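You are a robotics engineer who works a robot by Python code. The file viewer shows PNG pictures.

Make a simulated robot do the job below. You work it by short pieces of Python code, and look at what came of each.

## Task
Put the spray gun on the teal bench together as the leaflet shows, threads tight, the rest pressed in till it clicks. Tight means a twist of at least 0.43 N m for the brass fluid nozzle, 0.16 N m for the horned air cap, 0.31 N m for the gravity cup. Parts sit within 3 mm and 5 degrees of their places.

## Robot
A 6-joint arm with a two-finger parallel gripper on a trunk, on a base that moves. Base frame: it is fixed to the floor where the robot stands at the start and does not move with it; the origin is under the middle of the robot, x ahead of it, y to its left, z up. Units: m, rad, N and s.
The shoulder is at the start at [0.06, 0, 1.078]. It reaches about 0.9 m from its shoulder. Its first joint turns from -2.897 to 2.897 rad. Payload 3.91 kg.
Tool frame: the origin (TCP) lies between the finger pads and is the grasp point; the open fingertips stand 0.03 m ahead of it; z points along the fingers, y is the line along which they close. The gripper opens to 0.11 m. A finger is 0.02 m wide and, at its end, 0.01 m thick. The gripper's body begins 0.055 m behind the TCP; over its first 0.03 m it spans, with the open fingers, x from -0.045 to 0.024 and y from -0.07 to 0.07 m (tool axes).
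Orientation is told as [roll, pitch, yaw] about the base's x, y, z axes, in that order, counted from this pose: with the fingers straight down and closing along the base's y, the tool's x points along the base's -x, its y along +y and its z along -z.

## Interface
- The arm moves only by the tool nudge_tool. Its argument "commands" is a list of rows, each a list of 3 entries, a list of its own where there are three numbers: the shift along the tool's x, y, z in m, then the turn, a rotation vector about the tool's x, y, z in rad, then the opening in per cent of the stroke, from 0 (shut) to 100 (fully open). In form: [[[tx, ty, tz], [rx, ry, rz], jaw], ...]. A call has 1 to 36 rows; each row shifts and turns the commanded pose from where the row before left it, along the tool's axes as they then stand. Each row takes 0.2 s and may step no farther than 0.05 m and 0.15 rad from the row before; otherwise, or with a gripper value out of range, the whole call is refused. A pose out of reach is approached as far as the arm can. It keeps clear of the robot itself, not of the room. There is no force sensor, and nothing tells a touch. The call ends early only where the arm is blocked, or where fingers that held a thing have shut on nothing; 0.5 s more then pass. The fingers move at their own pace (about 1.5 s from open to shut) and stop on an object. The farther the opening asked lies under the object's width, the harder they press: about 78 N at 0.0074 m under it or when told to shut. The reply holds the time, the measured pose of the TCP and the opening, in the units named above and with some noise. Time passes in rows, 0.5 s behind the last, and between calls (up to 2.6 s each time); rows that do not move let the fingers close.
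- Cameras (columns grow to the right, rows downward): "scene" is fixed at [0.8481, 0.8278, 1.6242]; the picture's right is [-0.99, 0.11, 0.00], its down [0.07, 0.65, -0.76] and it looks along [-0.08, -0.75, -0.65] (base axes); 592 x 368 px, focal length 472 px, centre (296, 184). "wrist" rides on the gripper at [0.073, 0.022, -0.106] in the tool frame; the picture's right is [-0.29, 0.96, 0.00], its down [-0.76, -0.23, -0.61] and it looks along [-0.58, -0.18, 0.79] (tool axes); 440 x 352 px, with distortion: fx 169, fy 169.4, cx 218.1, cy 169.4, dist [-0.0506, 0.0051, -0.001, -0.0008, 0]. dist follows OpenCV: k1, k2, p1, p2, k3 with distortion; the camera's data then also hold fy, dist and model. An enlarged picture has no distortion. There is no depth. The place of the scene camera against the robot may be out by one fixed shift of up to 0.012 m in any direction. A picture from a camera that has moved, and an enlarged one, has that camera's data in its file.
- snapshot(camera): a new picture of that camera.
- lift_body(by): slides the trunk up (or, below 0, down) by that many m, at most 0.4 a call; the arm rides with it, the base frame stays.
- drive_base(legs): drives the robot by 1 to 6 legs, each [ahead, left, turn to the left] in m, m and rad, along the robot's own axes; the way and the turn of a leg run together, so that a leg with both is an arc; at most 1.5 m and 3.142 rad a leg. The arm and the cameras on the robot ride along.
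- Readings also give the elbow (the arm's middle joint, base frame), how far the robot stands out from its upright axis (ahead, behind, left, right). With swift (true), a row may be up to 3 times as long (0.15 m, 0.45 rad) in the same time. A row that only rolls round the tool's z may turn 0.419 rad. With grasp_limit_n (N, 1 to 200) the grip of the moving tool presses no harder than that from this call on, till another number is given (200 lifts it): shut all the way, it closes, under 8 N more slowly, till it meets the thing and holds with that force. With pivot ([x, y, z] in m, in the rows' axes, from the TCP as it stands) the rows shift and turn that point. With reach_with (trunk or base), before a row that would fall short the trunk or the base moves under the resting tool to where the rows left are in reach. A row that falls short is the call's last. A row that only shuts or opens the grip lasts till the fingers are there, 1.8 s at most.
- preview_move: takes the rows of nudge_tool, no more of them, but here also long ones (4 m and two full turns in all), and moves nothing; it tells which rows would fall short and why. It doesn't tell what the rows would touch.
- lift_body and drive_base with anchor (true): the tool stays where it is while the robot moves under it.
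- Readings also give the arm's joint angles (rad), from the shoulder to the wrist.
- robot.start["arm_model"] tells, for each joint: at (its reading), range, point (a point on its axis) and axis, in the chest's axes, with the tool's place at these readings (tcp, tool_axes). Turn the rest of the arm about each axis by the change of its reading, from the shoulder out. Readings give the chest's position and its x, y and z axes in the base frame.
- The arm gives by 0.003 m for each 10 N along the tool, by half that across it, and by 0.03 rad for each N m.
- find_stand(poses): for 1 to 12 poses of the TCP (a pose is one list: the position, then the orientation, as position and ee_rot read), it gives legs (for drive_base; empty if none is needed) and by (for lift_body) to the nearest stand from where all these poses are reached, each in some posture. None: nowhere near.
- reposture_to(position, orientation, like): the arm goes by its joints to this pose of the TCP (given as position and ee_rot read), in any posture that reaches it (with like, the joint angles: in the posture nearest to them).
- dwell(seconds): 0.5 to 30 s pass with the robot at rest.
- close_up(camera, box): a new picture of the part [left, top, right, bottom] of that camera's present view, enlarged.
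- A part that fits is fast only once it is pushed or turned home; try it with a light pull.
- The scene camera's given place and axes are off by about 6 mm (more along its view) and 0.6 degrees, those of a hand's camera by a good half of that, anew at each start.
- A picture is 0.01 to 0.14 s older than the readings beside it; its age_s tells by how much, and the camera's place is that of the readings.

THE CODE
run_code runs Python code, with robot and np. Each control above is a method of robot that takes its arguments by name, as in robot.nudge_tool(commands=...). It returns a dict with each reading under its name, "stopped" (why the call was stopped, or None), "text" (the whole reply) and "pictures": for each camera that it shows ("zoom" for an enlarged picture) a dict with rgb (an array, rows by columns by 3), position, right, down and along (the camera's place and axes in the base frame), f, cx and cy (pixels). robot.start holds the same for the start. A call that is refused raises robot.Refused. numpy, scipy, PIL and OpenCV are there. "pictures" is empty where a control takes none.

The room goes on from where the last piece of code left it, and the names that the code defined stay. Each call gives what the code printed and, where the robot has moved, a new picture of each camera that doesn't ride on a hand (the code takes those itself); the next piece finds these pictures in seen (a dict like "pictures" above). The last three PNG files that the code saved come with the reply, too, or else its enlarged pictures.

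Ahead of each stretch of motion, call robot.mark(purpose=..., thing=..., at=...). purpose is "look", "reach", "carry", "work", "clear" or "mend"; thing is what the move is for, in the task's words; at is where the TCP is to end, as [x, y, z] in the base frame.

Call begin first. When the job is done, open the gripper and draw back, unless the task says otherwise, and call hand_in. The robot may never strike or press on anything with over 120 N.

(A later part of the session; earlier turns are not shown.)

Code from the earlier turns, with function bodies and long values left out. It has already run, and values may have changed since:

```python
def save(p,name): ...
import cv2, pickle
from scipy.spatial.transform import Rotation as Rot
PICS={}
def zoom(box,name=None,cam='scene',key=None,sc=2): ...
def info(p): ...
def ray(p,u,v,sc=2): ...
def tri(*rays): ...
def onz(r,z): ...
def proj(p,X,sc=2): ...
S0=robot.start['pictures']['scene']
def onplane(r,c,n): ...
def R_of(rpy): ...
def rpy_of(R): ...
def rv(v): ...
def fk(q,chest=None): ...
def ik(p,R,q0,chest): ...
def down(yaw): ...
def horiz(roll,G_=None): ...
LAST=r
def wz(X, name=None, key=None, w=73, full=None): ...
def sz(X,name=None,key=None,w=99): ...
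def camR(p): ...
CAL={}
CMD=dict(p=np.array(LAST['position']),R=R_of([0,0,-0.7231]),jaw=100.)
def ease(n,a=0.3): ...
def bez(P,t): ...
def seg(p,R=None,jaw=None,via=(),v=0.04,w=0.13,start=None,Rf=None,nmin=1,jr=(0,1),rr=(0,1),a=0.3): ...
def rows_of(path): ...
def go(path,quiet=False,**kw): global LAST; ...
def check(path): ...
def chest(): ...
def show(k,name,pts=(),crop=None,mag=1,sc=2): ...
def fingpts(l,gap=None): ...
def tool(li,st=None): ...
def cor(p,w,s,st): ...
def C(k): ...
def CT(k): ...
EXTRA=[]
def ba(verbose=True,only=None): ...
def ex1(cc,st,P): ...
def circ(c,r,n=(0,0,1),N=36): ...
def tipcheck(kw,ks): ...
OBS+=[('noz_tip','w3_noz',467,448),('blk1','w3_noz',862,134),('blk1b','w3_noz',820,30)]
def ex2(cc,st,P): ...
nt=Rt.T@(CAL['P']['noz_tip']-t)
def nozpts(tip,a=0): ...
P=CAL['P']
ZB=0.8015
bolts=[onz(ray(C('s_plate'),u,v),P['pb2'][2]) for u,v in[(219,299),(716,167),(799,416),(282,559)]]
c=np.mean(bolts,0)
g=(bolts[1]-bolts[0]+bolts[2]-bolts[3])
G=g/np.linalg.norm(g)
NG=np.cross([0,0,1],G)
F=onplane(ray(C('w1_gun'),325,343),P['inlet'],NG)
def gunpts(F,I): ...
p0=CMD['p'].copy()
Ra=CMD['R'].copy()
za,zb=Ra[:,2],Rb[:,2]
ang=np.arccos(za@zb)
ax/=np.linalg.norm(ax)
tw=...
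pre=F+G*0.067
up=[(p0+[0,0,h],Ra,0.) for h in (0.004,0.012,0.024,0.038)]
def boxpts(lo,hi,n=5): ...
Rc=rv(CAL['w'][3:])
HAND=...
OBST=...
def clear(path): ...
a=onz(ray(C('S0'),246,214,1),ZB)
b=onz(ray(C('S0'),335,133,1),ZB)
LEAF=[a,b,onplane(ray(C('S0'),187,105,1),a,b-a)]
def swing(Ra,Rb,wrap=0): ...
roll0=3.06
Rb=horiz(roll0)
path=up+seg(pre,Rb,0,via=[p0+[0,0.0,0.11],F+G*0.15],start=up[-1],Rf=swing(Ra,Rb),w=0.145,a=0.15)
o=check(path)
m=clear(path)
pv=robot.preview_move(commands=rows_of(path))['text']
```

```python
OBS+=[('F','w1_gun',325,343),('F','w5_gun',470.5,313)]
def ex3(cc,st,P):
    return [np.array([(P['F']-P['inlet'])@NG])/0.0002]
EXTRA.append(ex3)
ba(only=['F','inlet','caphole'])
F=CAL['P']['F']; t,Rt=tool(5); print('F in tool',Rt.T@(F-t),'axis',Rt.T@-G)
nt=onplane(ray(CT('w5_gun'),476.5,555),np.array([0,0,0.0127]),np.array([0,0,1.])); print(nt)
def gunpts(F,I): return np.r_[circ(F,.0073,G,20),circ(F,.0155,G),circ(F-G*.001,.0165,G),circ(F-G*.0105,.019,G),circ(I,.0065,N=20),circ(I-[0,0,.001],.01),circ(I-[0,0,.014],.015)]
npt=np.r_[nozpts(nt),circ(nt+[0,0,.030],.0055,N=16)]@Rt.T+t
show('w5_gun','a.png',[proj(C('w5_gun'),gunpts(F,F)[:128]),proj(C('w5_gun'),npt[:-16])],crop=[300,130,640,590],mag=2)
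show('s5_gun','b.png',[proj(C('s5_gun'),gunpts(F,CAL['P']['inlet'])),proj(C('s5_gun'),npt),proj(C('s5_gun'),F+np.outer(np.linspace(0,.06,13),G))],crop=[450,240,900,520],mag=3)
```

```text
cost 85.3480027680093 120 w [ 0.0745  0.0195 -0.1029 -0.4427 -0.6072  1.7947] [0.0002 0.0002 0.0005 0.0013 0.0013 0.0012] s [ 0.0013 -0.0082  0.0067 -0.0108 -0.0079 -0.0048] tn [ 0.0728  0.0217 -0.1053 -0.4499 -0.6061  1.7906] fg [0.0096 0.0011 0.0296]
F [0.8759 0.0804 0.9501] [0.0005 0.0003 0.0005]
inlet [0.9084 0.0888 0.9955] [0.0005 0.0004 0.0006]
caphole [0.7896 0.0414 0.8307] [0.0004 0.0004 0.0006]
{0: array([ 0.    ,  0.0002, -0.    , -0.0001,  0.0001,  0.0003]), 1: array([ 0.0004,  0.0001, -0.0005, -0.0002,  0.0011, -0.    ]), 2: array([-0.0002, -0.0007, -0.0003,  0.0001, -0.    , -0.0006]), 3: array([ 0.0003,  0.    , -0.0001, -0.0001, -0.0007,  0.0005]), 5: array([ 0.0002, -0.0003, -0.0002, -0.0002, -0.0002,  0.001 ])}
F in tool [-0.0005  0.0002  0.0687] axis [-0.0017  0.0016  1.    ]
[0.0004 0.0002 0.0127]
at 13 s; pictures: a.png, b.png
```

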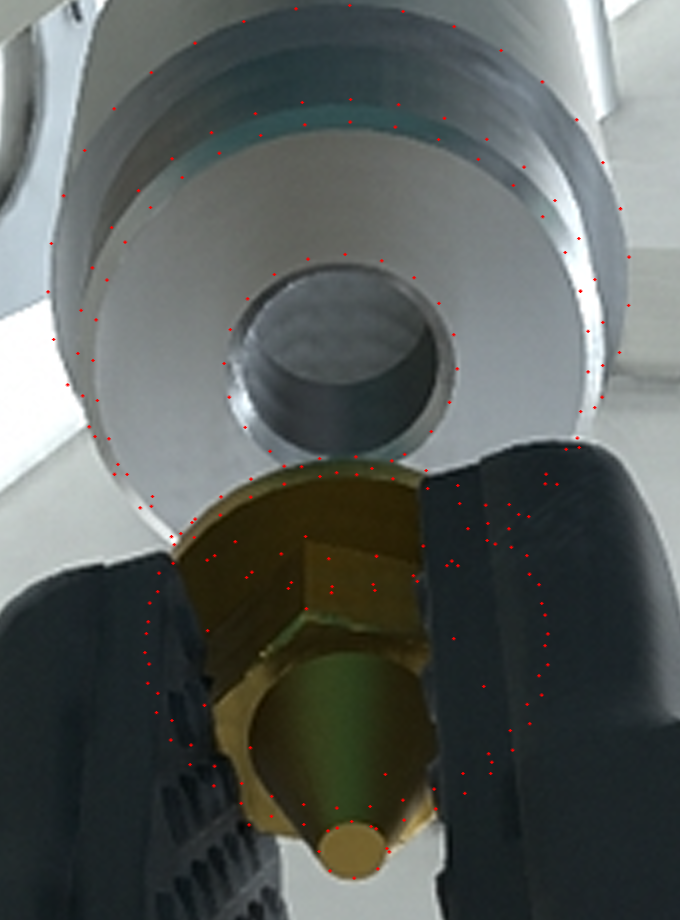

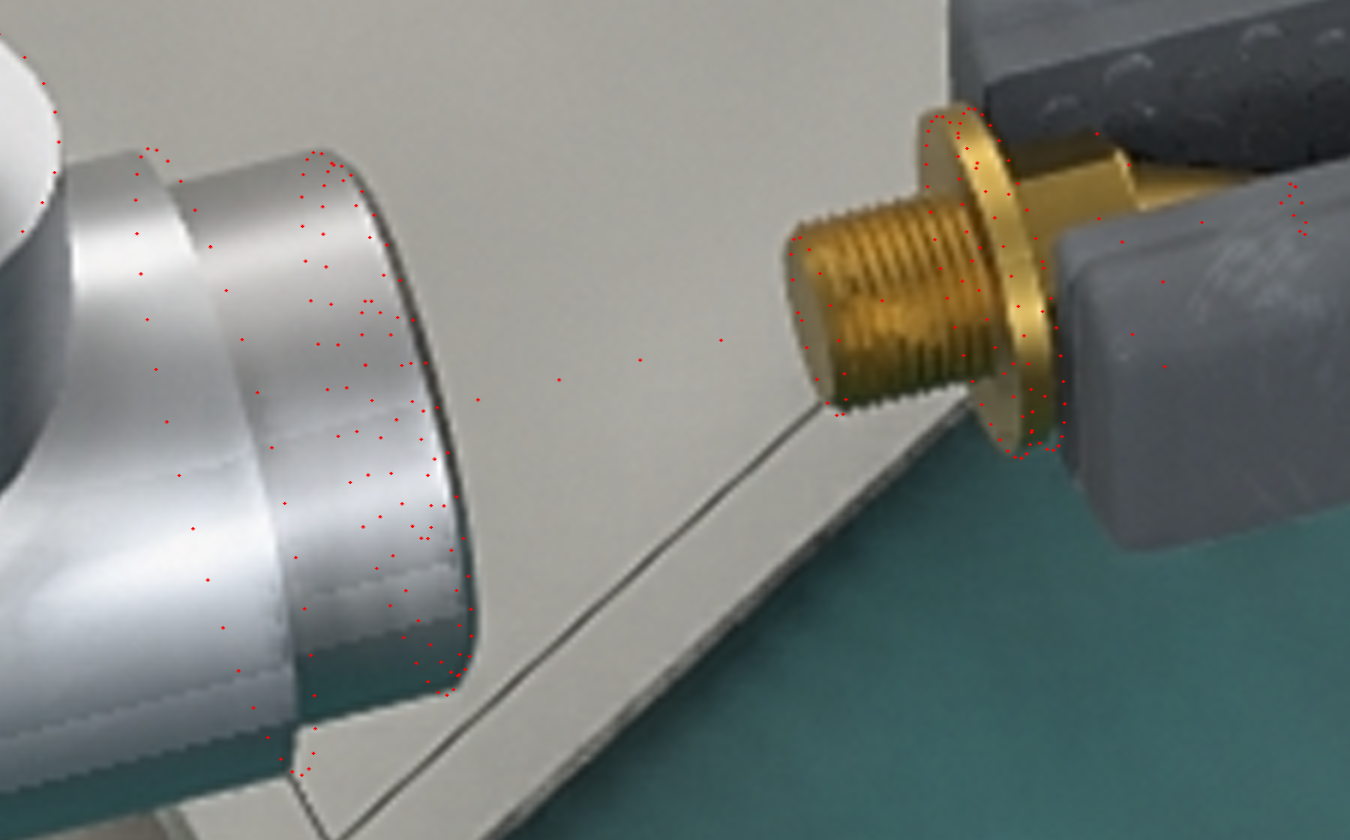

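```python
F=F+G*0.0006
tgt=CMD['p']-G*0.031+[0,0,0.0004]
robot.mark(purpose='carry',thing='brass fluid nozzle',at=tgt.tolist())
go(seg(tgt,v=0.008))
def gunview(tag):
    wz(F+G*0.008,'a.png','w_'+tag,73); sz(F+G*0.012,None,'s_'+tag); show('s_'+tag,'b.png',crop=[420,220,870,540],mag=3)
    print('TCP from face mm',np.round([(np.array(LAST['position'])-F)@a*1e3 for a in (G,NG,[0,0,1])],1))
gunview('n1')
```

```text
t 14.9 stop None pos [0.84, 0.0701, 0.9501] err_tool mm [ 0.6 -0.8 -1.3] rot mrad [-6.5  1.9  1.8] gap 0.0116 q [0.452, 1.08, 0.0, 1.695, 1.702, 1.518, -2.859] trunk [-0.518, 0.072]
TCP from face mm [36.8  1.   0. ]
at 15 s; pictures: scene, a.png, b.png
```

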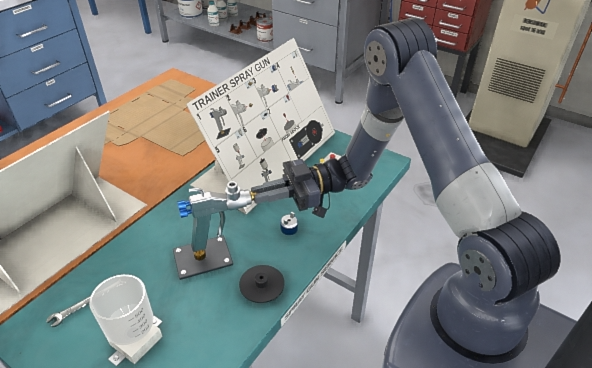

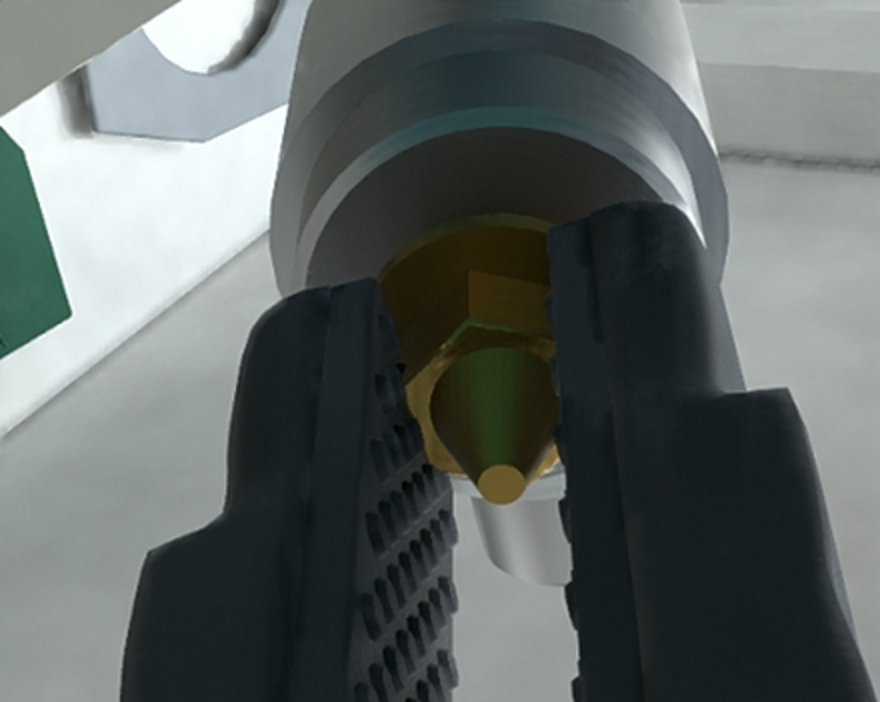

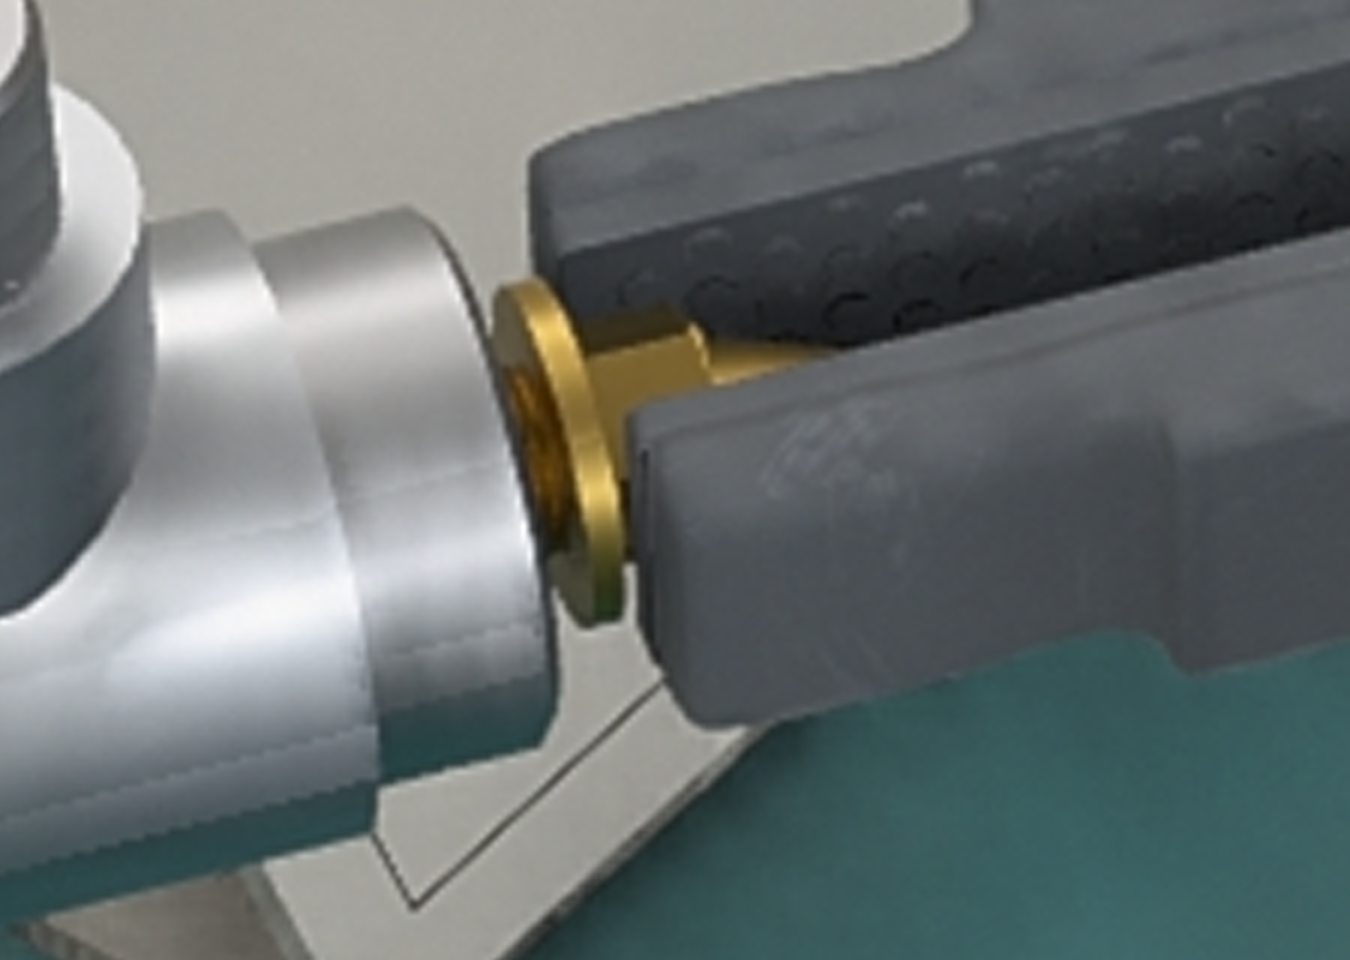

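```python
tgt=CMD['p']-G*0.005
robot.mark(purpose='work',thing='brass fluid nozzle',at=tgt.tolist())
go(seg(tgt,v=0.003))
gunview('n2')
```

```text
t 15.5 stop None pos [0.84, 0.0702, 0.9501] err_tool mm [ 0.6 -0.7 -6.3] rot mrad [-1.5  1.1  1.8] gap 0.0116 q [0.449, 1.082, 0.0, 1.693, 1.705, 1.518, -2.861] trunk [-0.518, 0.072]
TCP from face mm [36.7  0.9  0. ]
at 16 s; pictures: scene, a.png, b.png
```

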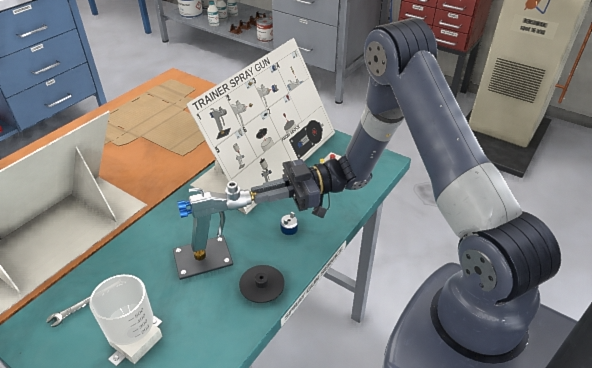

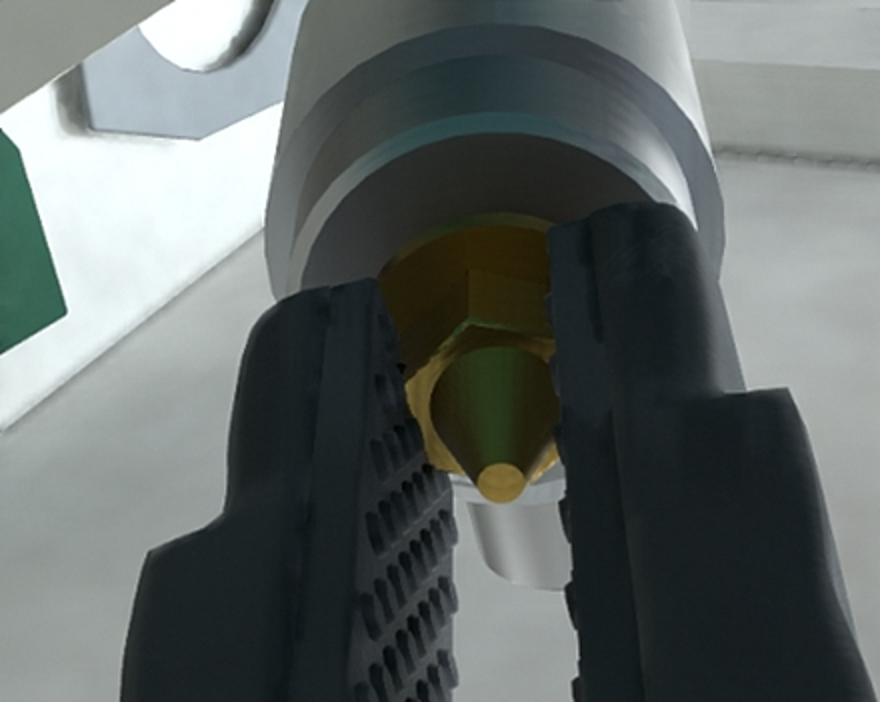

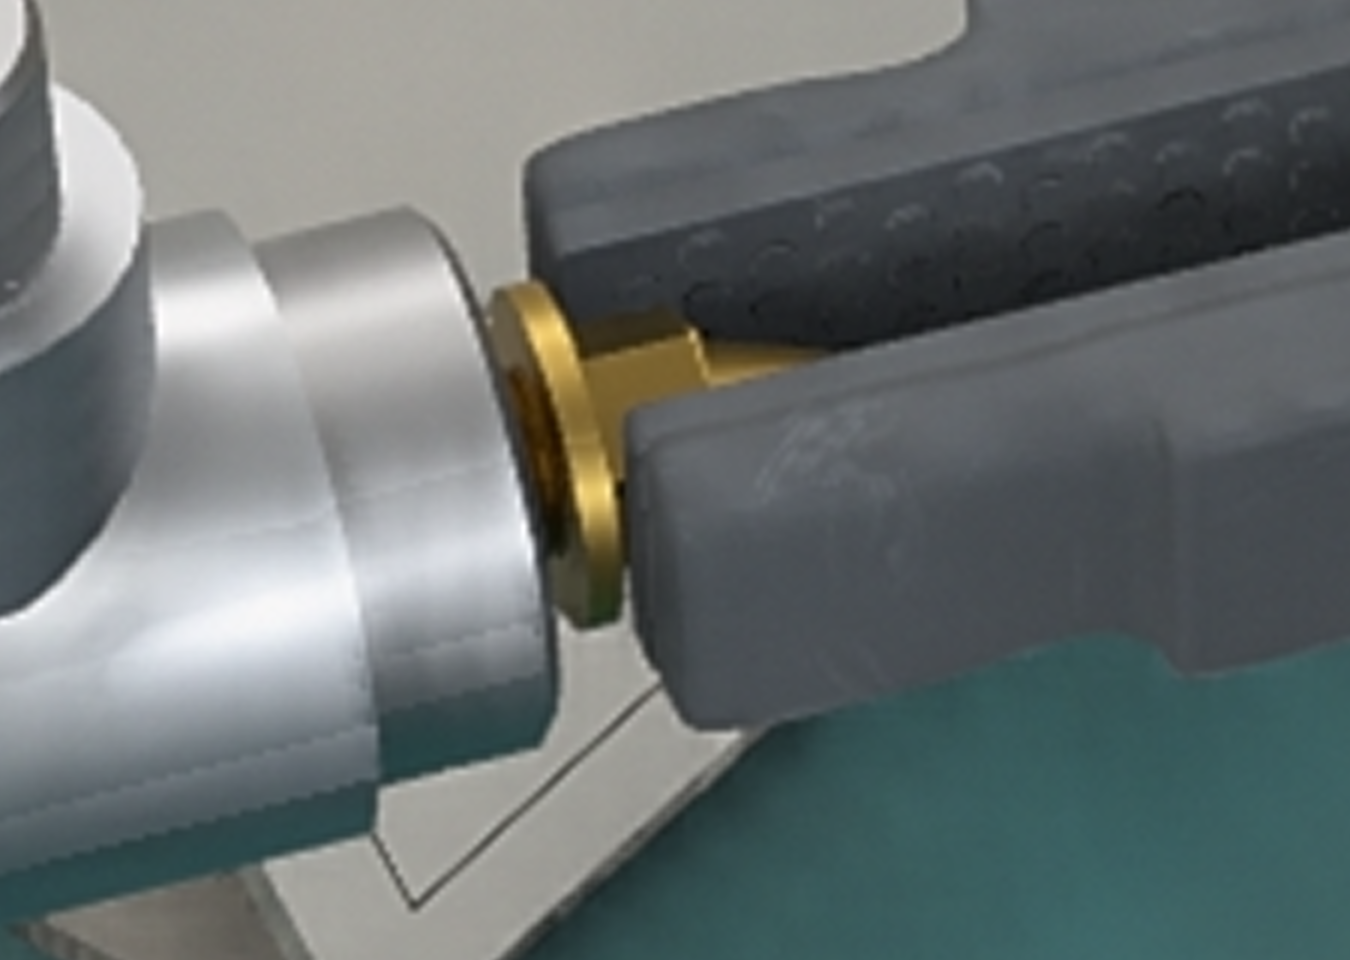

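```python
def roll(a,w=0.38,dp=(0,0,0),jaw=None):
    n=max(1,int(np.ceil(abs(a)/w)))
    while np.diff(np.r_[0,ease(n,0.18)]).max()*abs(a)>w: n+=1
    return [(CMD['p']+np.array(dp)*s,CMD['R']@rv([0,0,a*s]),CMD['jaw'] if jaw is None else jaw) for s in ease(n,0.18)]
go(roll(np.pi,0.33))
gunview('n3')
```

```text
t 18.4 stop None pos [0.8405, 0.0702, 0.9499] err_tool mm [-0.8  0.8 -5.8] rot mrad [5.  1.6 0.8] gap 0.0116 q [0.449, 1.084, 0.0, 1.691, 1.705, 1.52, 0.283] trunk [-0.518, 0.072]
TCP from face mm [36.3  1.  -0.2]
at 18 s; pictures: scene, a.png, b.png
```

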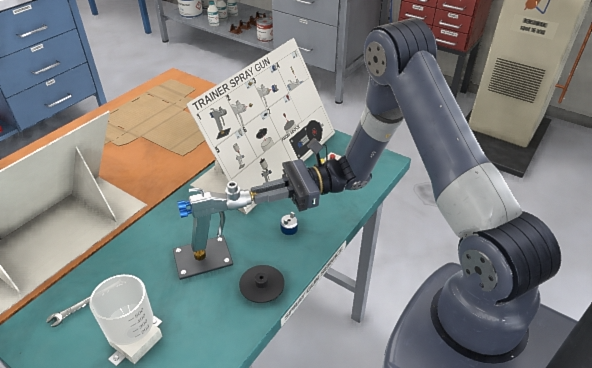

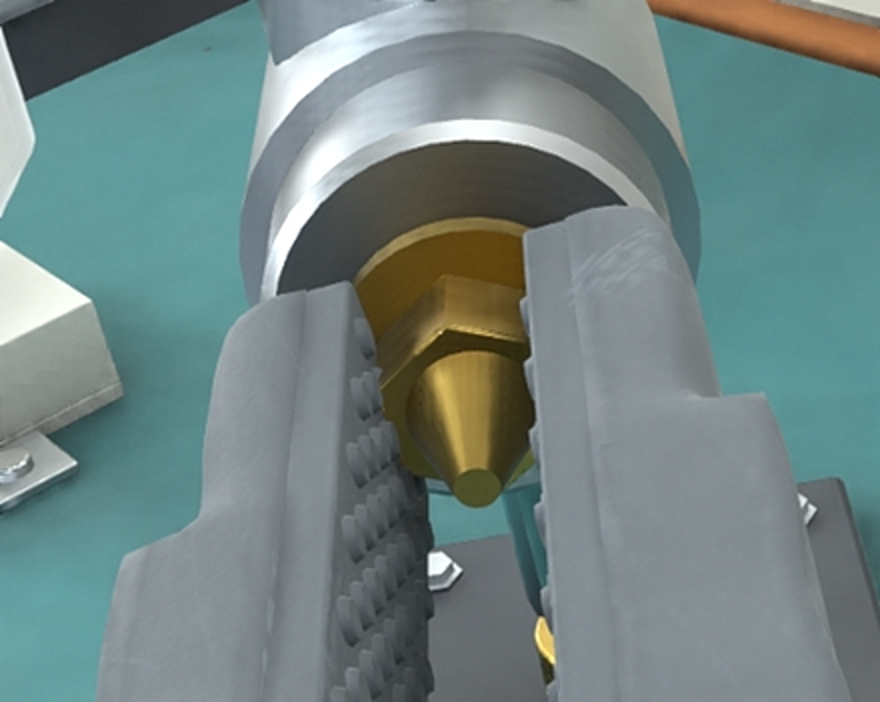

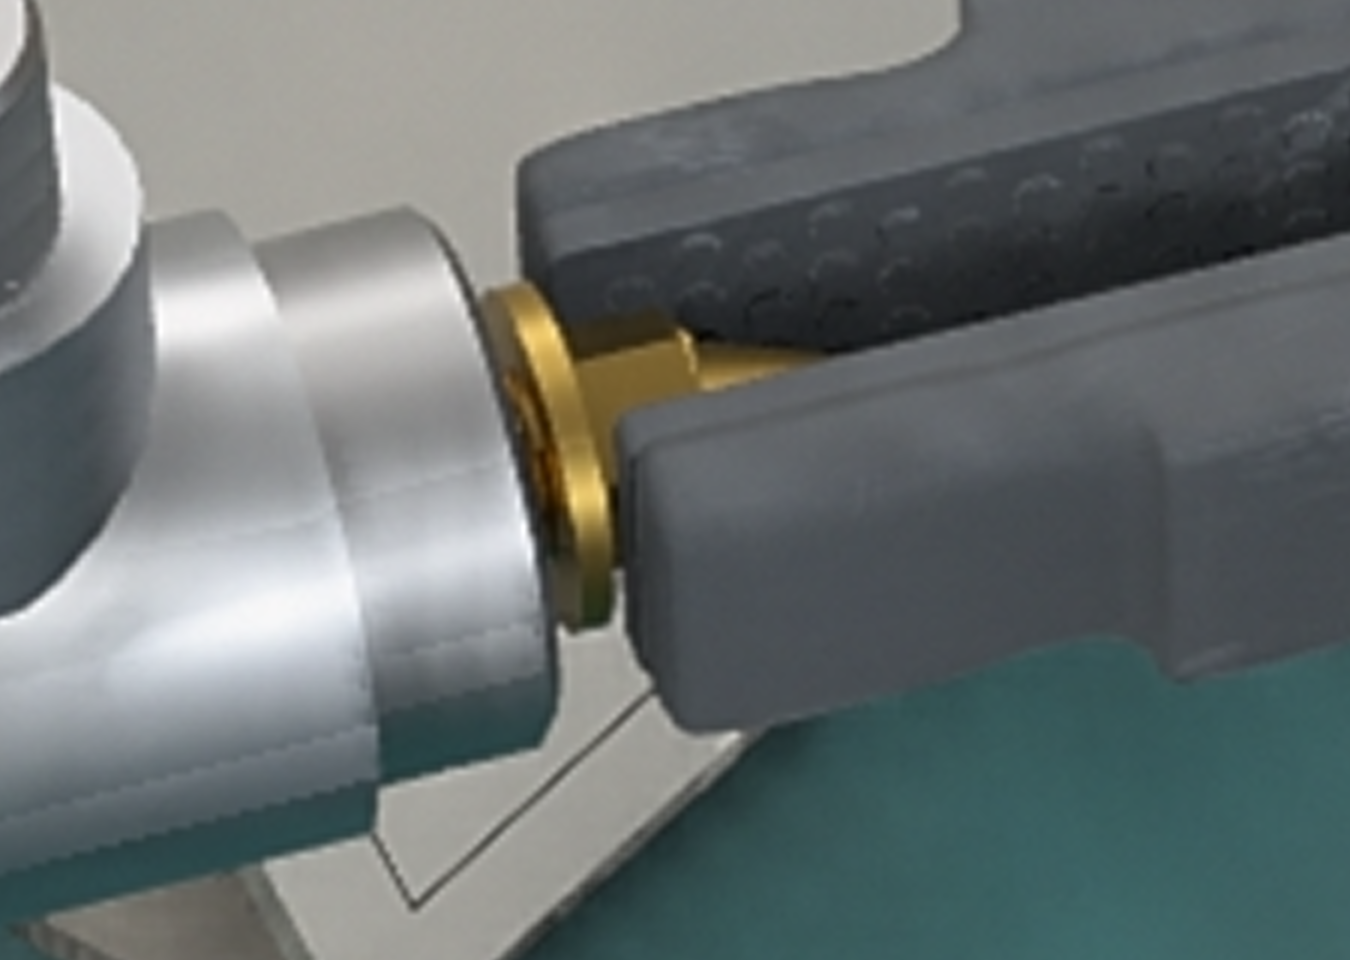

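```python
go(roll(np.radians(150),0.36,dp=G*0.003))
gunview('n4')
def flange(tag):
    # place of the flange's front edge along the gun's axis, from the scene picture (mm from the face)
    cam=C('s_'+tag); im=cam['rgb'].astype(np.float32); y=(im[...,0]-im[...,2])
    ds=np.arange(-1,9,0.05); sc=[]
    for d in ds:
        a=np.radians(np.linspace(-25,45,30)); X=F+G*d*1e-3+0.0105*(np.outer(np.cos(a),[0,0,1])-np.outer(np.sin(a),NG))
        uv=(proj(cam,X,1)-0.5).astype(np.float32); sc.append(cv2.remap(y,uv[None,:,0],uv[None,:,1],cv2.INTER_LINEAR).mean())
    sc=np.convolve(sc,np.ones(40)/40,'same'); return round(ds[np.argmax(sc)]-1,2)
print([flange(k) for k in('n1','n2','n3','n4')])
```

```text
t 20.5 stop None pos [0.8414, 0.072, 0.951] err_tool mm [-0.7  0.4 -1.5] rot mrad [-4.3 -0.3 -3.6] gap 0.0116 q [0.449, 1.082, 0.0, 1.693, 1.703, 1.518, 2.897] trunk [-0.518, 0.072]
TCP from face mm [34.9 -0.5  0.9]
[np.float64(3.4), np.float64(3.2), np.float64(2.7), np.float64(2.35)]
at 21 s; pictures: scene, a.png, b.png
```

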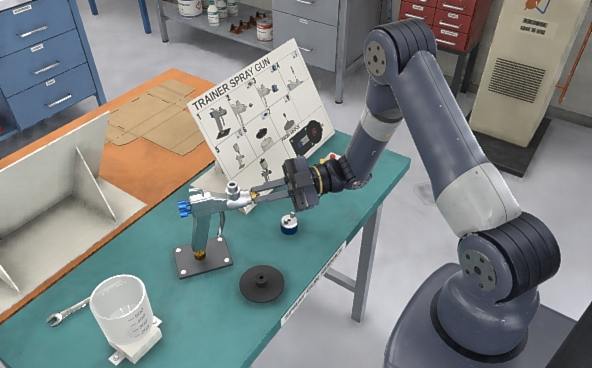

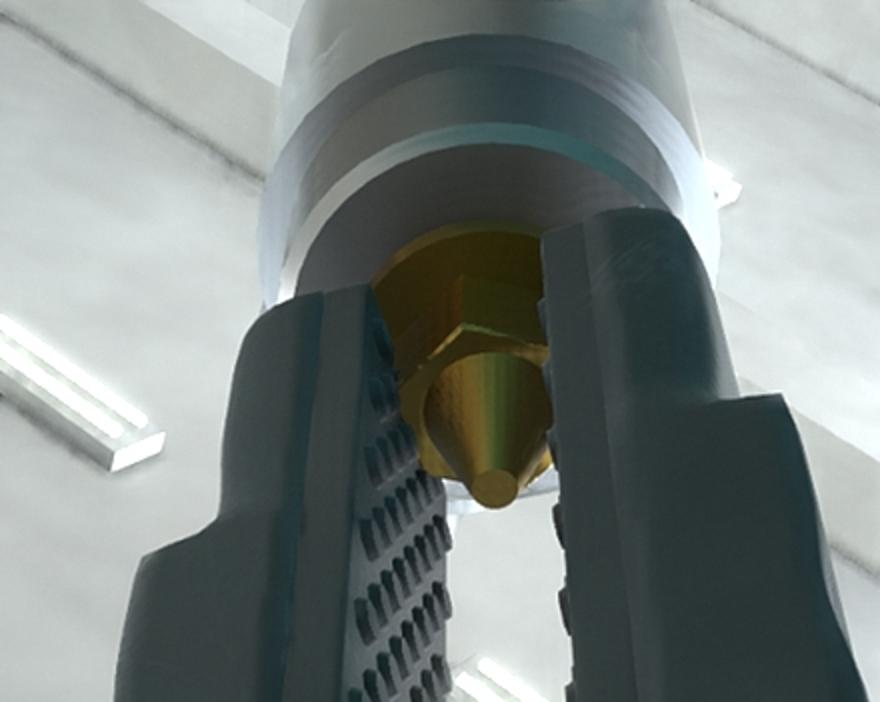

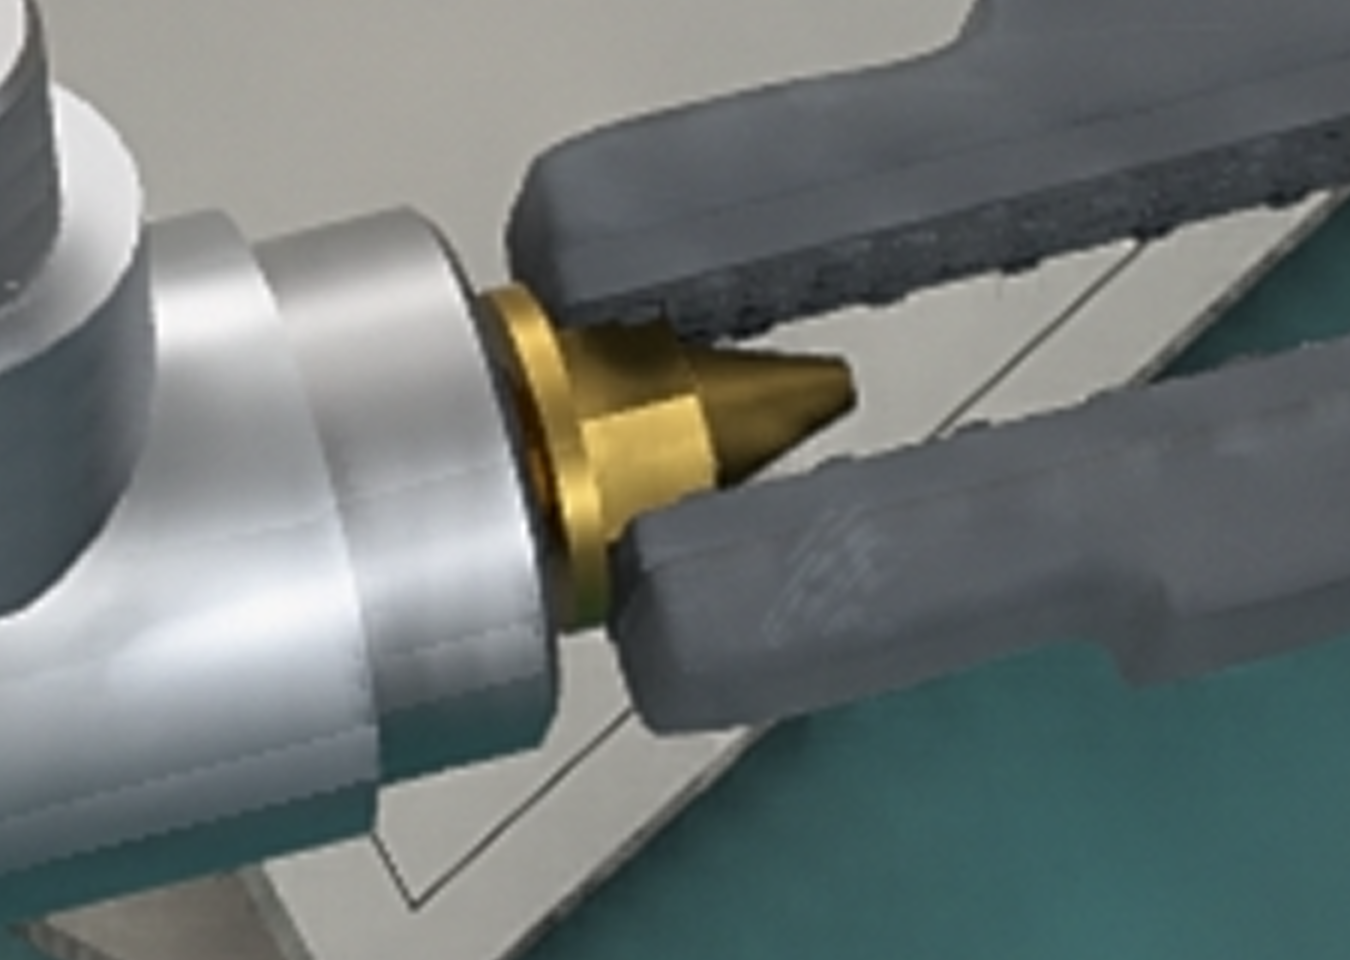

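```python
p1=CMD['p']+G*0.0012
robot.mark(purpose='work',thing='brass fluid nozzle',at=p1.tolist())
def rollfrom(st,a,w=0.41,dp=(0,0,0),jaw=None,ea=0.12):
    n=max(1,int(np.ceil(abs(a)/w)))
    while np.diff(np.r_[0,ease(n,ea)]).max()*abs(a)>w: n+=1
    return [(st[0]+np.array(dp)*s,st[1]@rv([0,0,a*s]),st[2] if jaw is None else jaw) for s in ease(n,ea)]
path=[(p1,CMD['R'],0.),(p1,CMD['R'],21.)]
path+=rollfrom(path[-1],-np.radians(300))
go(path); gunview('n5'); print(flange('n5'))
def noztool(k,u,v):
    o,d=ray(CT(k),u,v); return tri((o,d),(np.zeros(3),np.array([0,0,1.])))
show('w_n5','a.png',[proj(CT('w_n5'),nozpts(np.array([0,0,0.0127])))])
```

```text
t 24.6 stop None pos [0.8409, 0.0712, 0.9493] err_tool mm [ 1.2 -0.5 -1. ] rot mrad [ 1.5 -0.3  1.8] gap 0.0235 q [0.45, 1.084, 0.0, 1.695, 1.709, 1.518, -2.34] trunk [-0.518, 0.072]
TCP from face mm [35.6  0.1 -0.8]
2.6
at 25 s; pictures: scene, b.png, a.png
```

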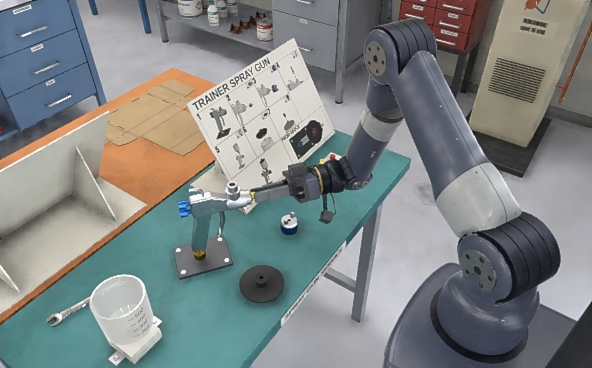

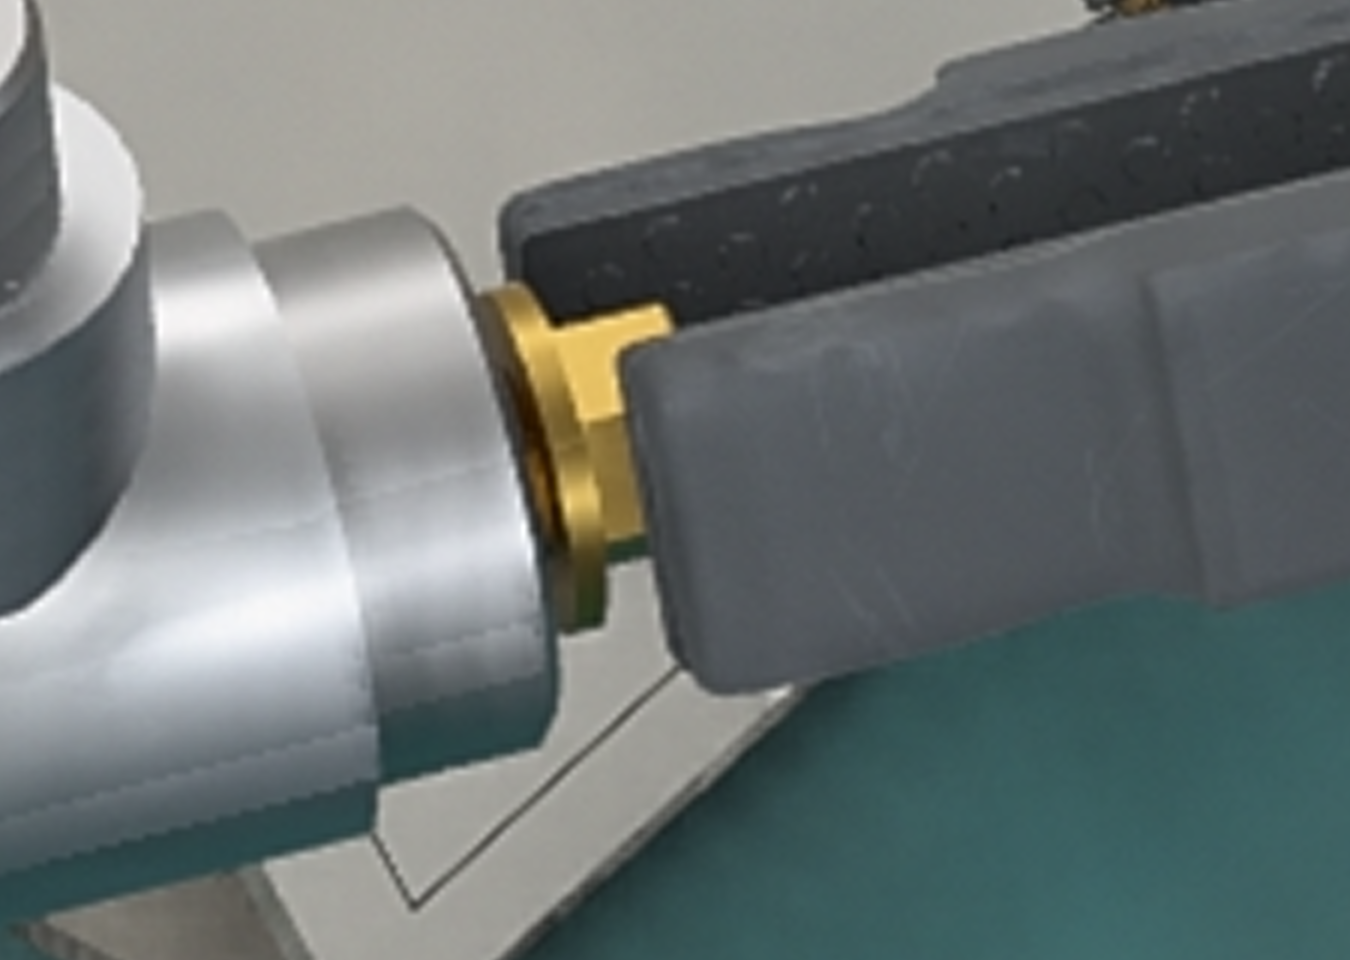

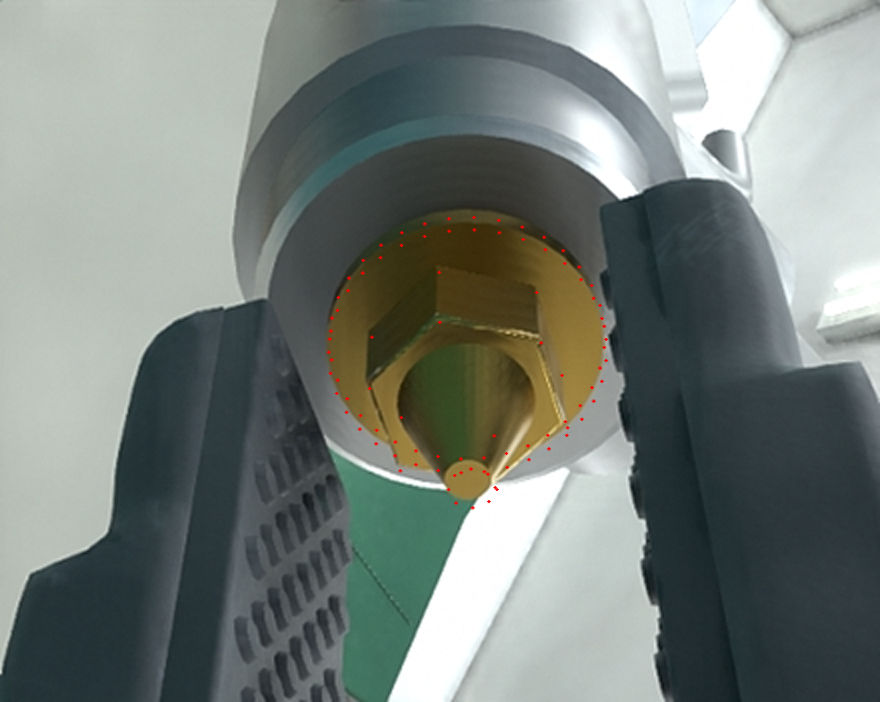

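```python
path=[(CMD['p'],CMD['R'],0.)]
path+=rollfrom(path[-1],np.radians(300),0.38,dp=-G*0.0011)
robot.mark(purpose='work',thing='brass fluid nozzle',at=path[-1][0].tolist())
go(path); gunview('n6'); print(flange('n6'))
show('w_n6','a.png',[proj(CT('w_n6'),nozpts(np.array([0,0,0.0127])))])
```

```text
t 28.6 stop None pos [0.8415, 0.0722, 0.9494] err_tool mm [ 0.5  1.4 -1.2] rot mrad [-3.5  0.2  0.4] gap 0.0114 q [0.447, 1.082, 0.0, 1.693, 1.705, 1.517, 2.901] trunk [-0.518, 0.072]
TCP from face mm [34.8 -0.7 -0.7]
1.55
at 29 s; pictures: scene, b.png, a.png
```

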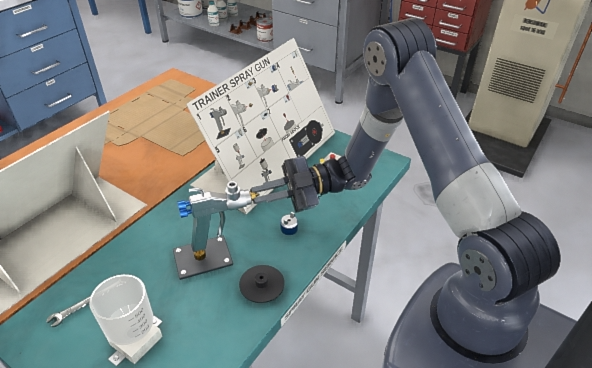

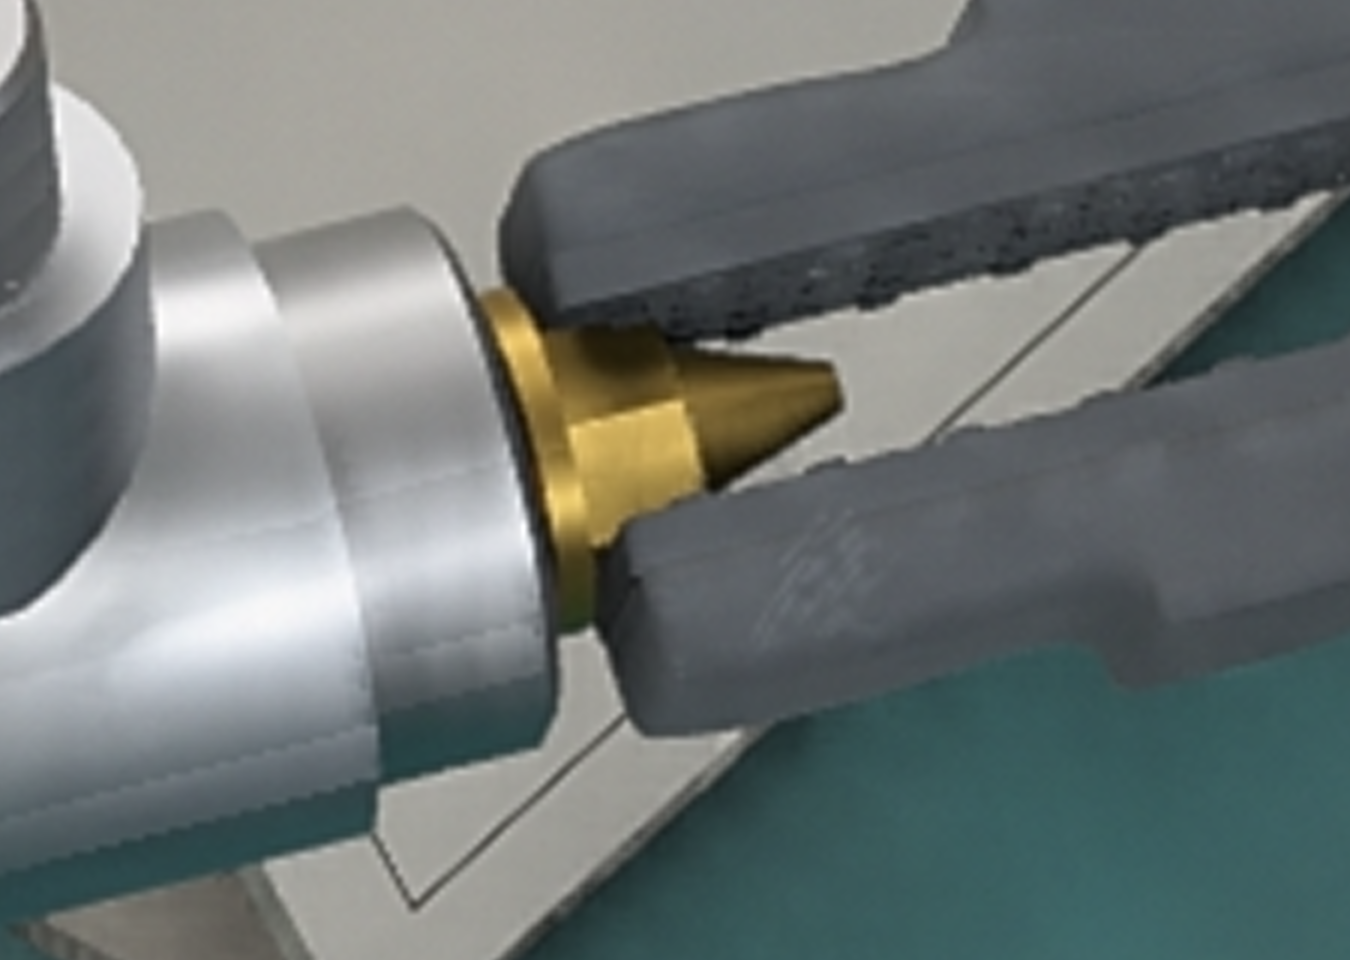

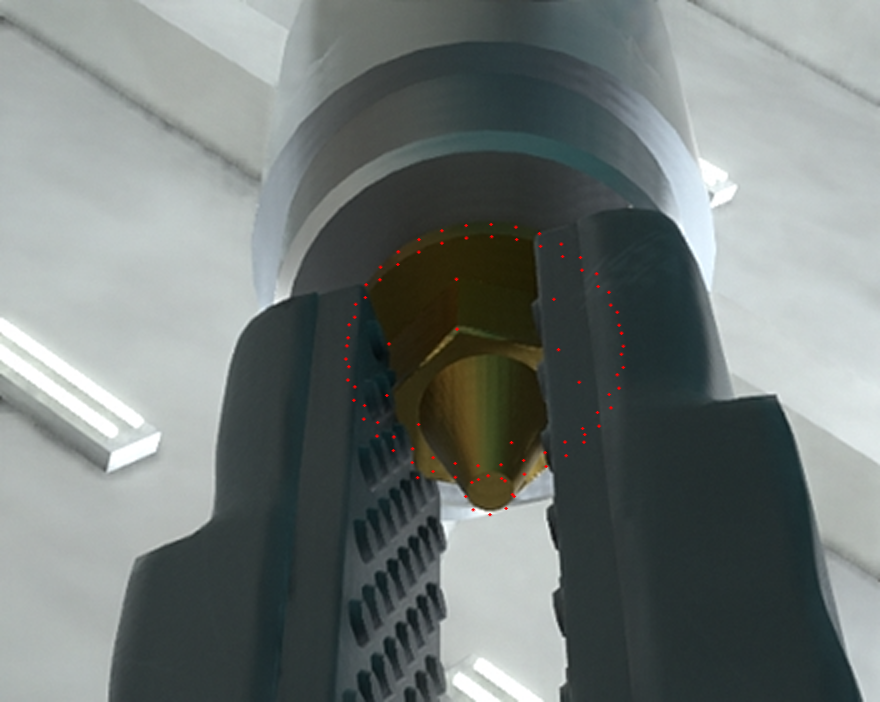

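```python
path=[(CMD['p'],CMD['R'],21.)]
path+=rollfrom(path[-1],-np.radians(300))
path+=[(path[-1][0],path[-1][1],0.)]
path+=rollfrom(path[-1],np.radians(240),0.38,dp=-G*0.0007)
robot.mark(purpose='work',thing='brass fluid nozzle',at=path[-1][0].tolist())
r=go(path)
if r['er'][2]>-0.007 and r['finger_gap']<0.012:
    r=go(roll(np.radians(60),0.3,dp=-G*0.00017))
gunview('n7'); print(flange('n7'))
show('w_n7','a.png',[proj(CT('w_n7'),nozpts(np.array([0,0,0.0127])))])
```

```text
t 35.8 stop None pos [0.8422, 0.0689, 0.9509] err_tool mm [ 2.5 -0.1 -2.1] rot mrad [ 0.2  0.4 -2.4] gap 0.0114 q [0.445, 1.082, 0.0, 1.691, 1.71, 1.517, 1.85] trunk [-0.518, 0.072]
t 37.1 stop None pos [0.8428, 0.0726, 0.9493] err_tool mm [ 0.6  1.5 -0.7] rot mrad [ 0.6  3.1 -0.6] gap 0.0114 q [0.443, 1.082, 0.0, 1.693, 1.71, 1.515, 2.897] trunk [-0.518, 0.072]
TCP from face mm [33.4 -0.8 -0.8]
0.95
at 37 s; pictures: scene, b.png, a.png
```

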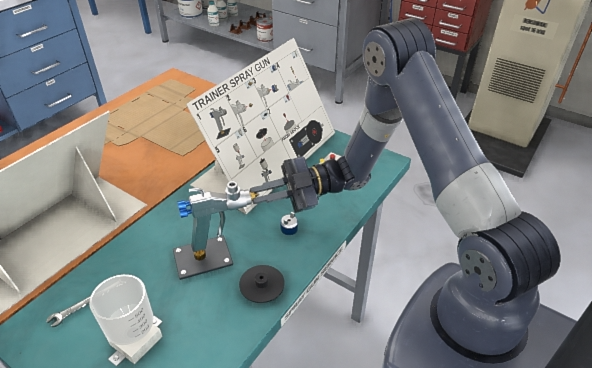

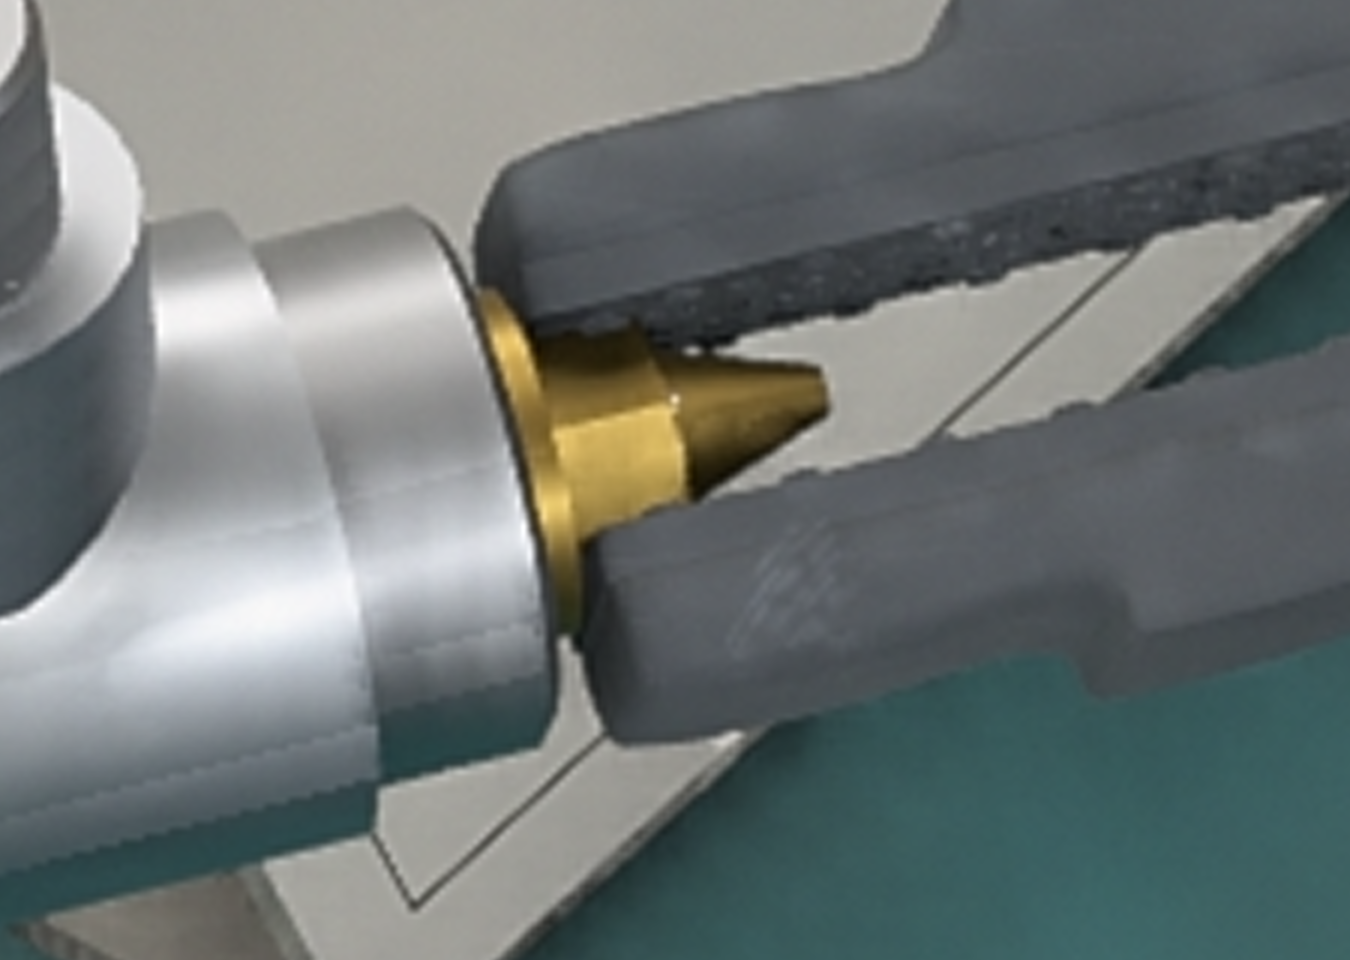

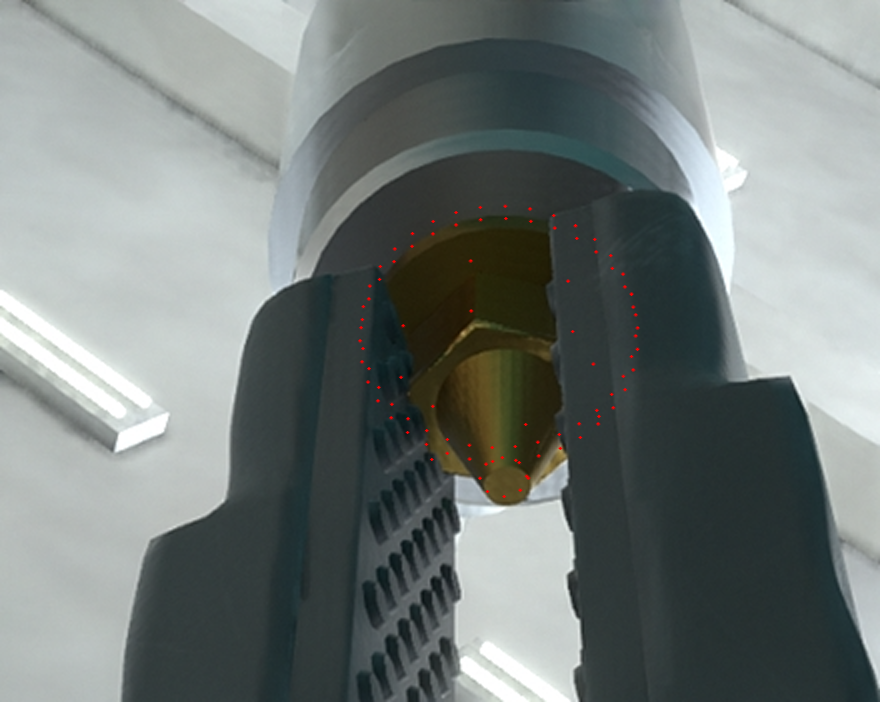

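```python
path=[(CMD['p'],CMD['R'],21.)]
path+=rollfrom(path[-1],-np.radians(300),dp=G*0.0005)
path+=[(path[-1][0],path[-1][1],0.)]
path+=rollfrom(path[-1],np.radians(130),0.38,dp=-G*0.0004)
robot.mark(purpose='work',thing='brass fluid nozzle',at=path[-1][0].tolist())
r=go(path); tot=930+130
while r['er'][2]>-0.006 and r['finger_gap']<0.012 and r['joint angles'][6]<2.5 and not r['stopped']:
    r=go(roll(np.radians(23),0.25)); tot+=23
print(tot)
gunview('n8'); print(flange('n8'))
show('w_n8','a.png',[proj(CT('w_n8'),nozpts(np.array([0,0,0.0127])))])
```

```text
t 43.1 stop None pos [0.8436, 0.0729, 0.9518] err_tool mm [ 1.5 -0.4  0.2] rot mrad [ 2.1 -0.3 -8.1] gap 0.0114 q [0.442, 1.08, 0.0, 1.693, 1.712, 1.517, -0.075] trunk [-0.518, 0.072]
1060
TCP from face mm [32.6 -0.9  1.7]
0.8
at 43 s; pictures: scene, b.png, a.png
```

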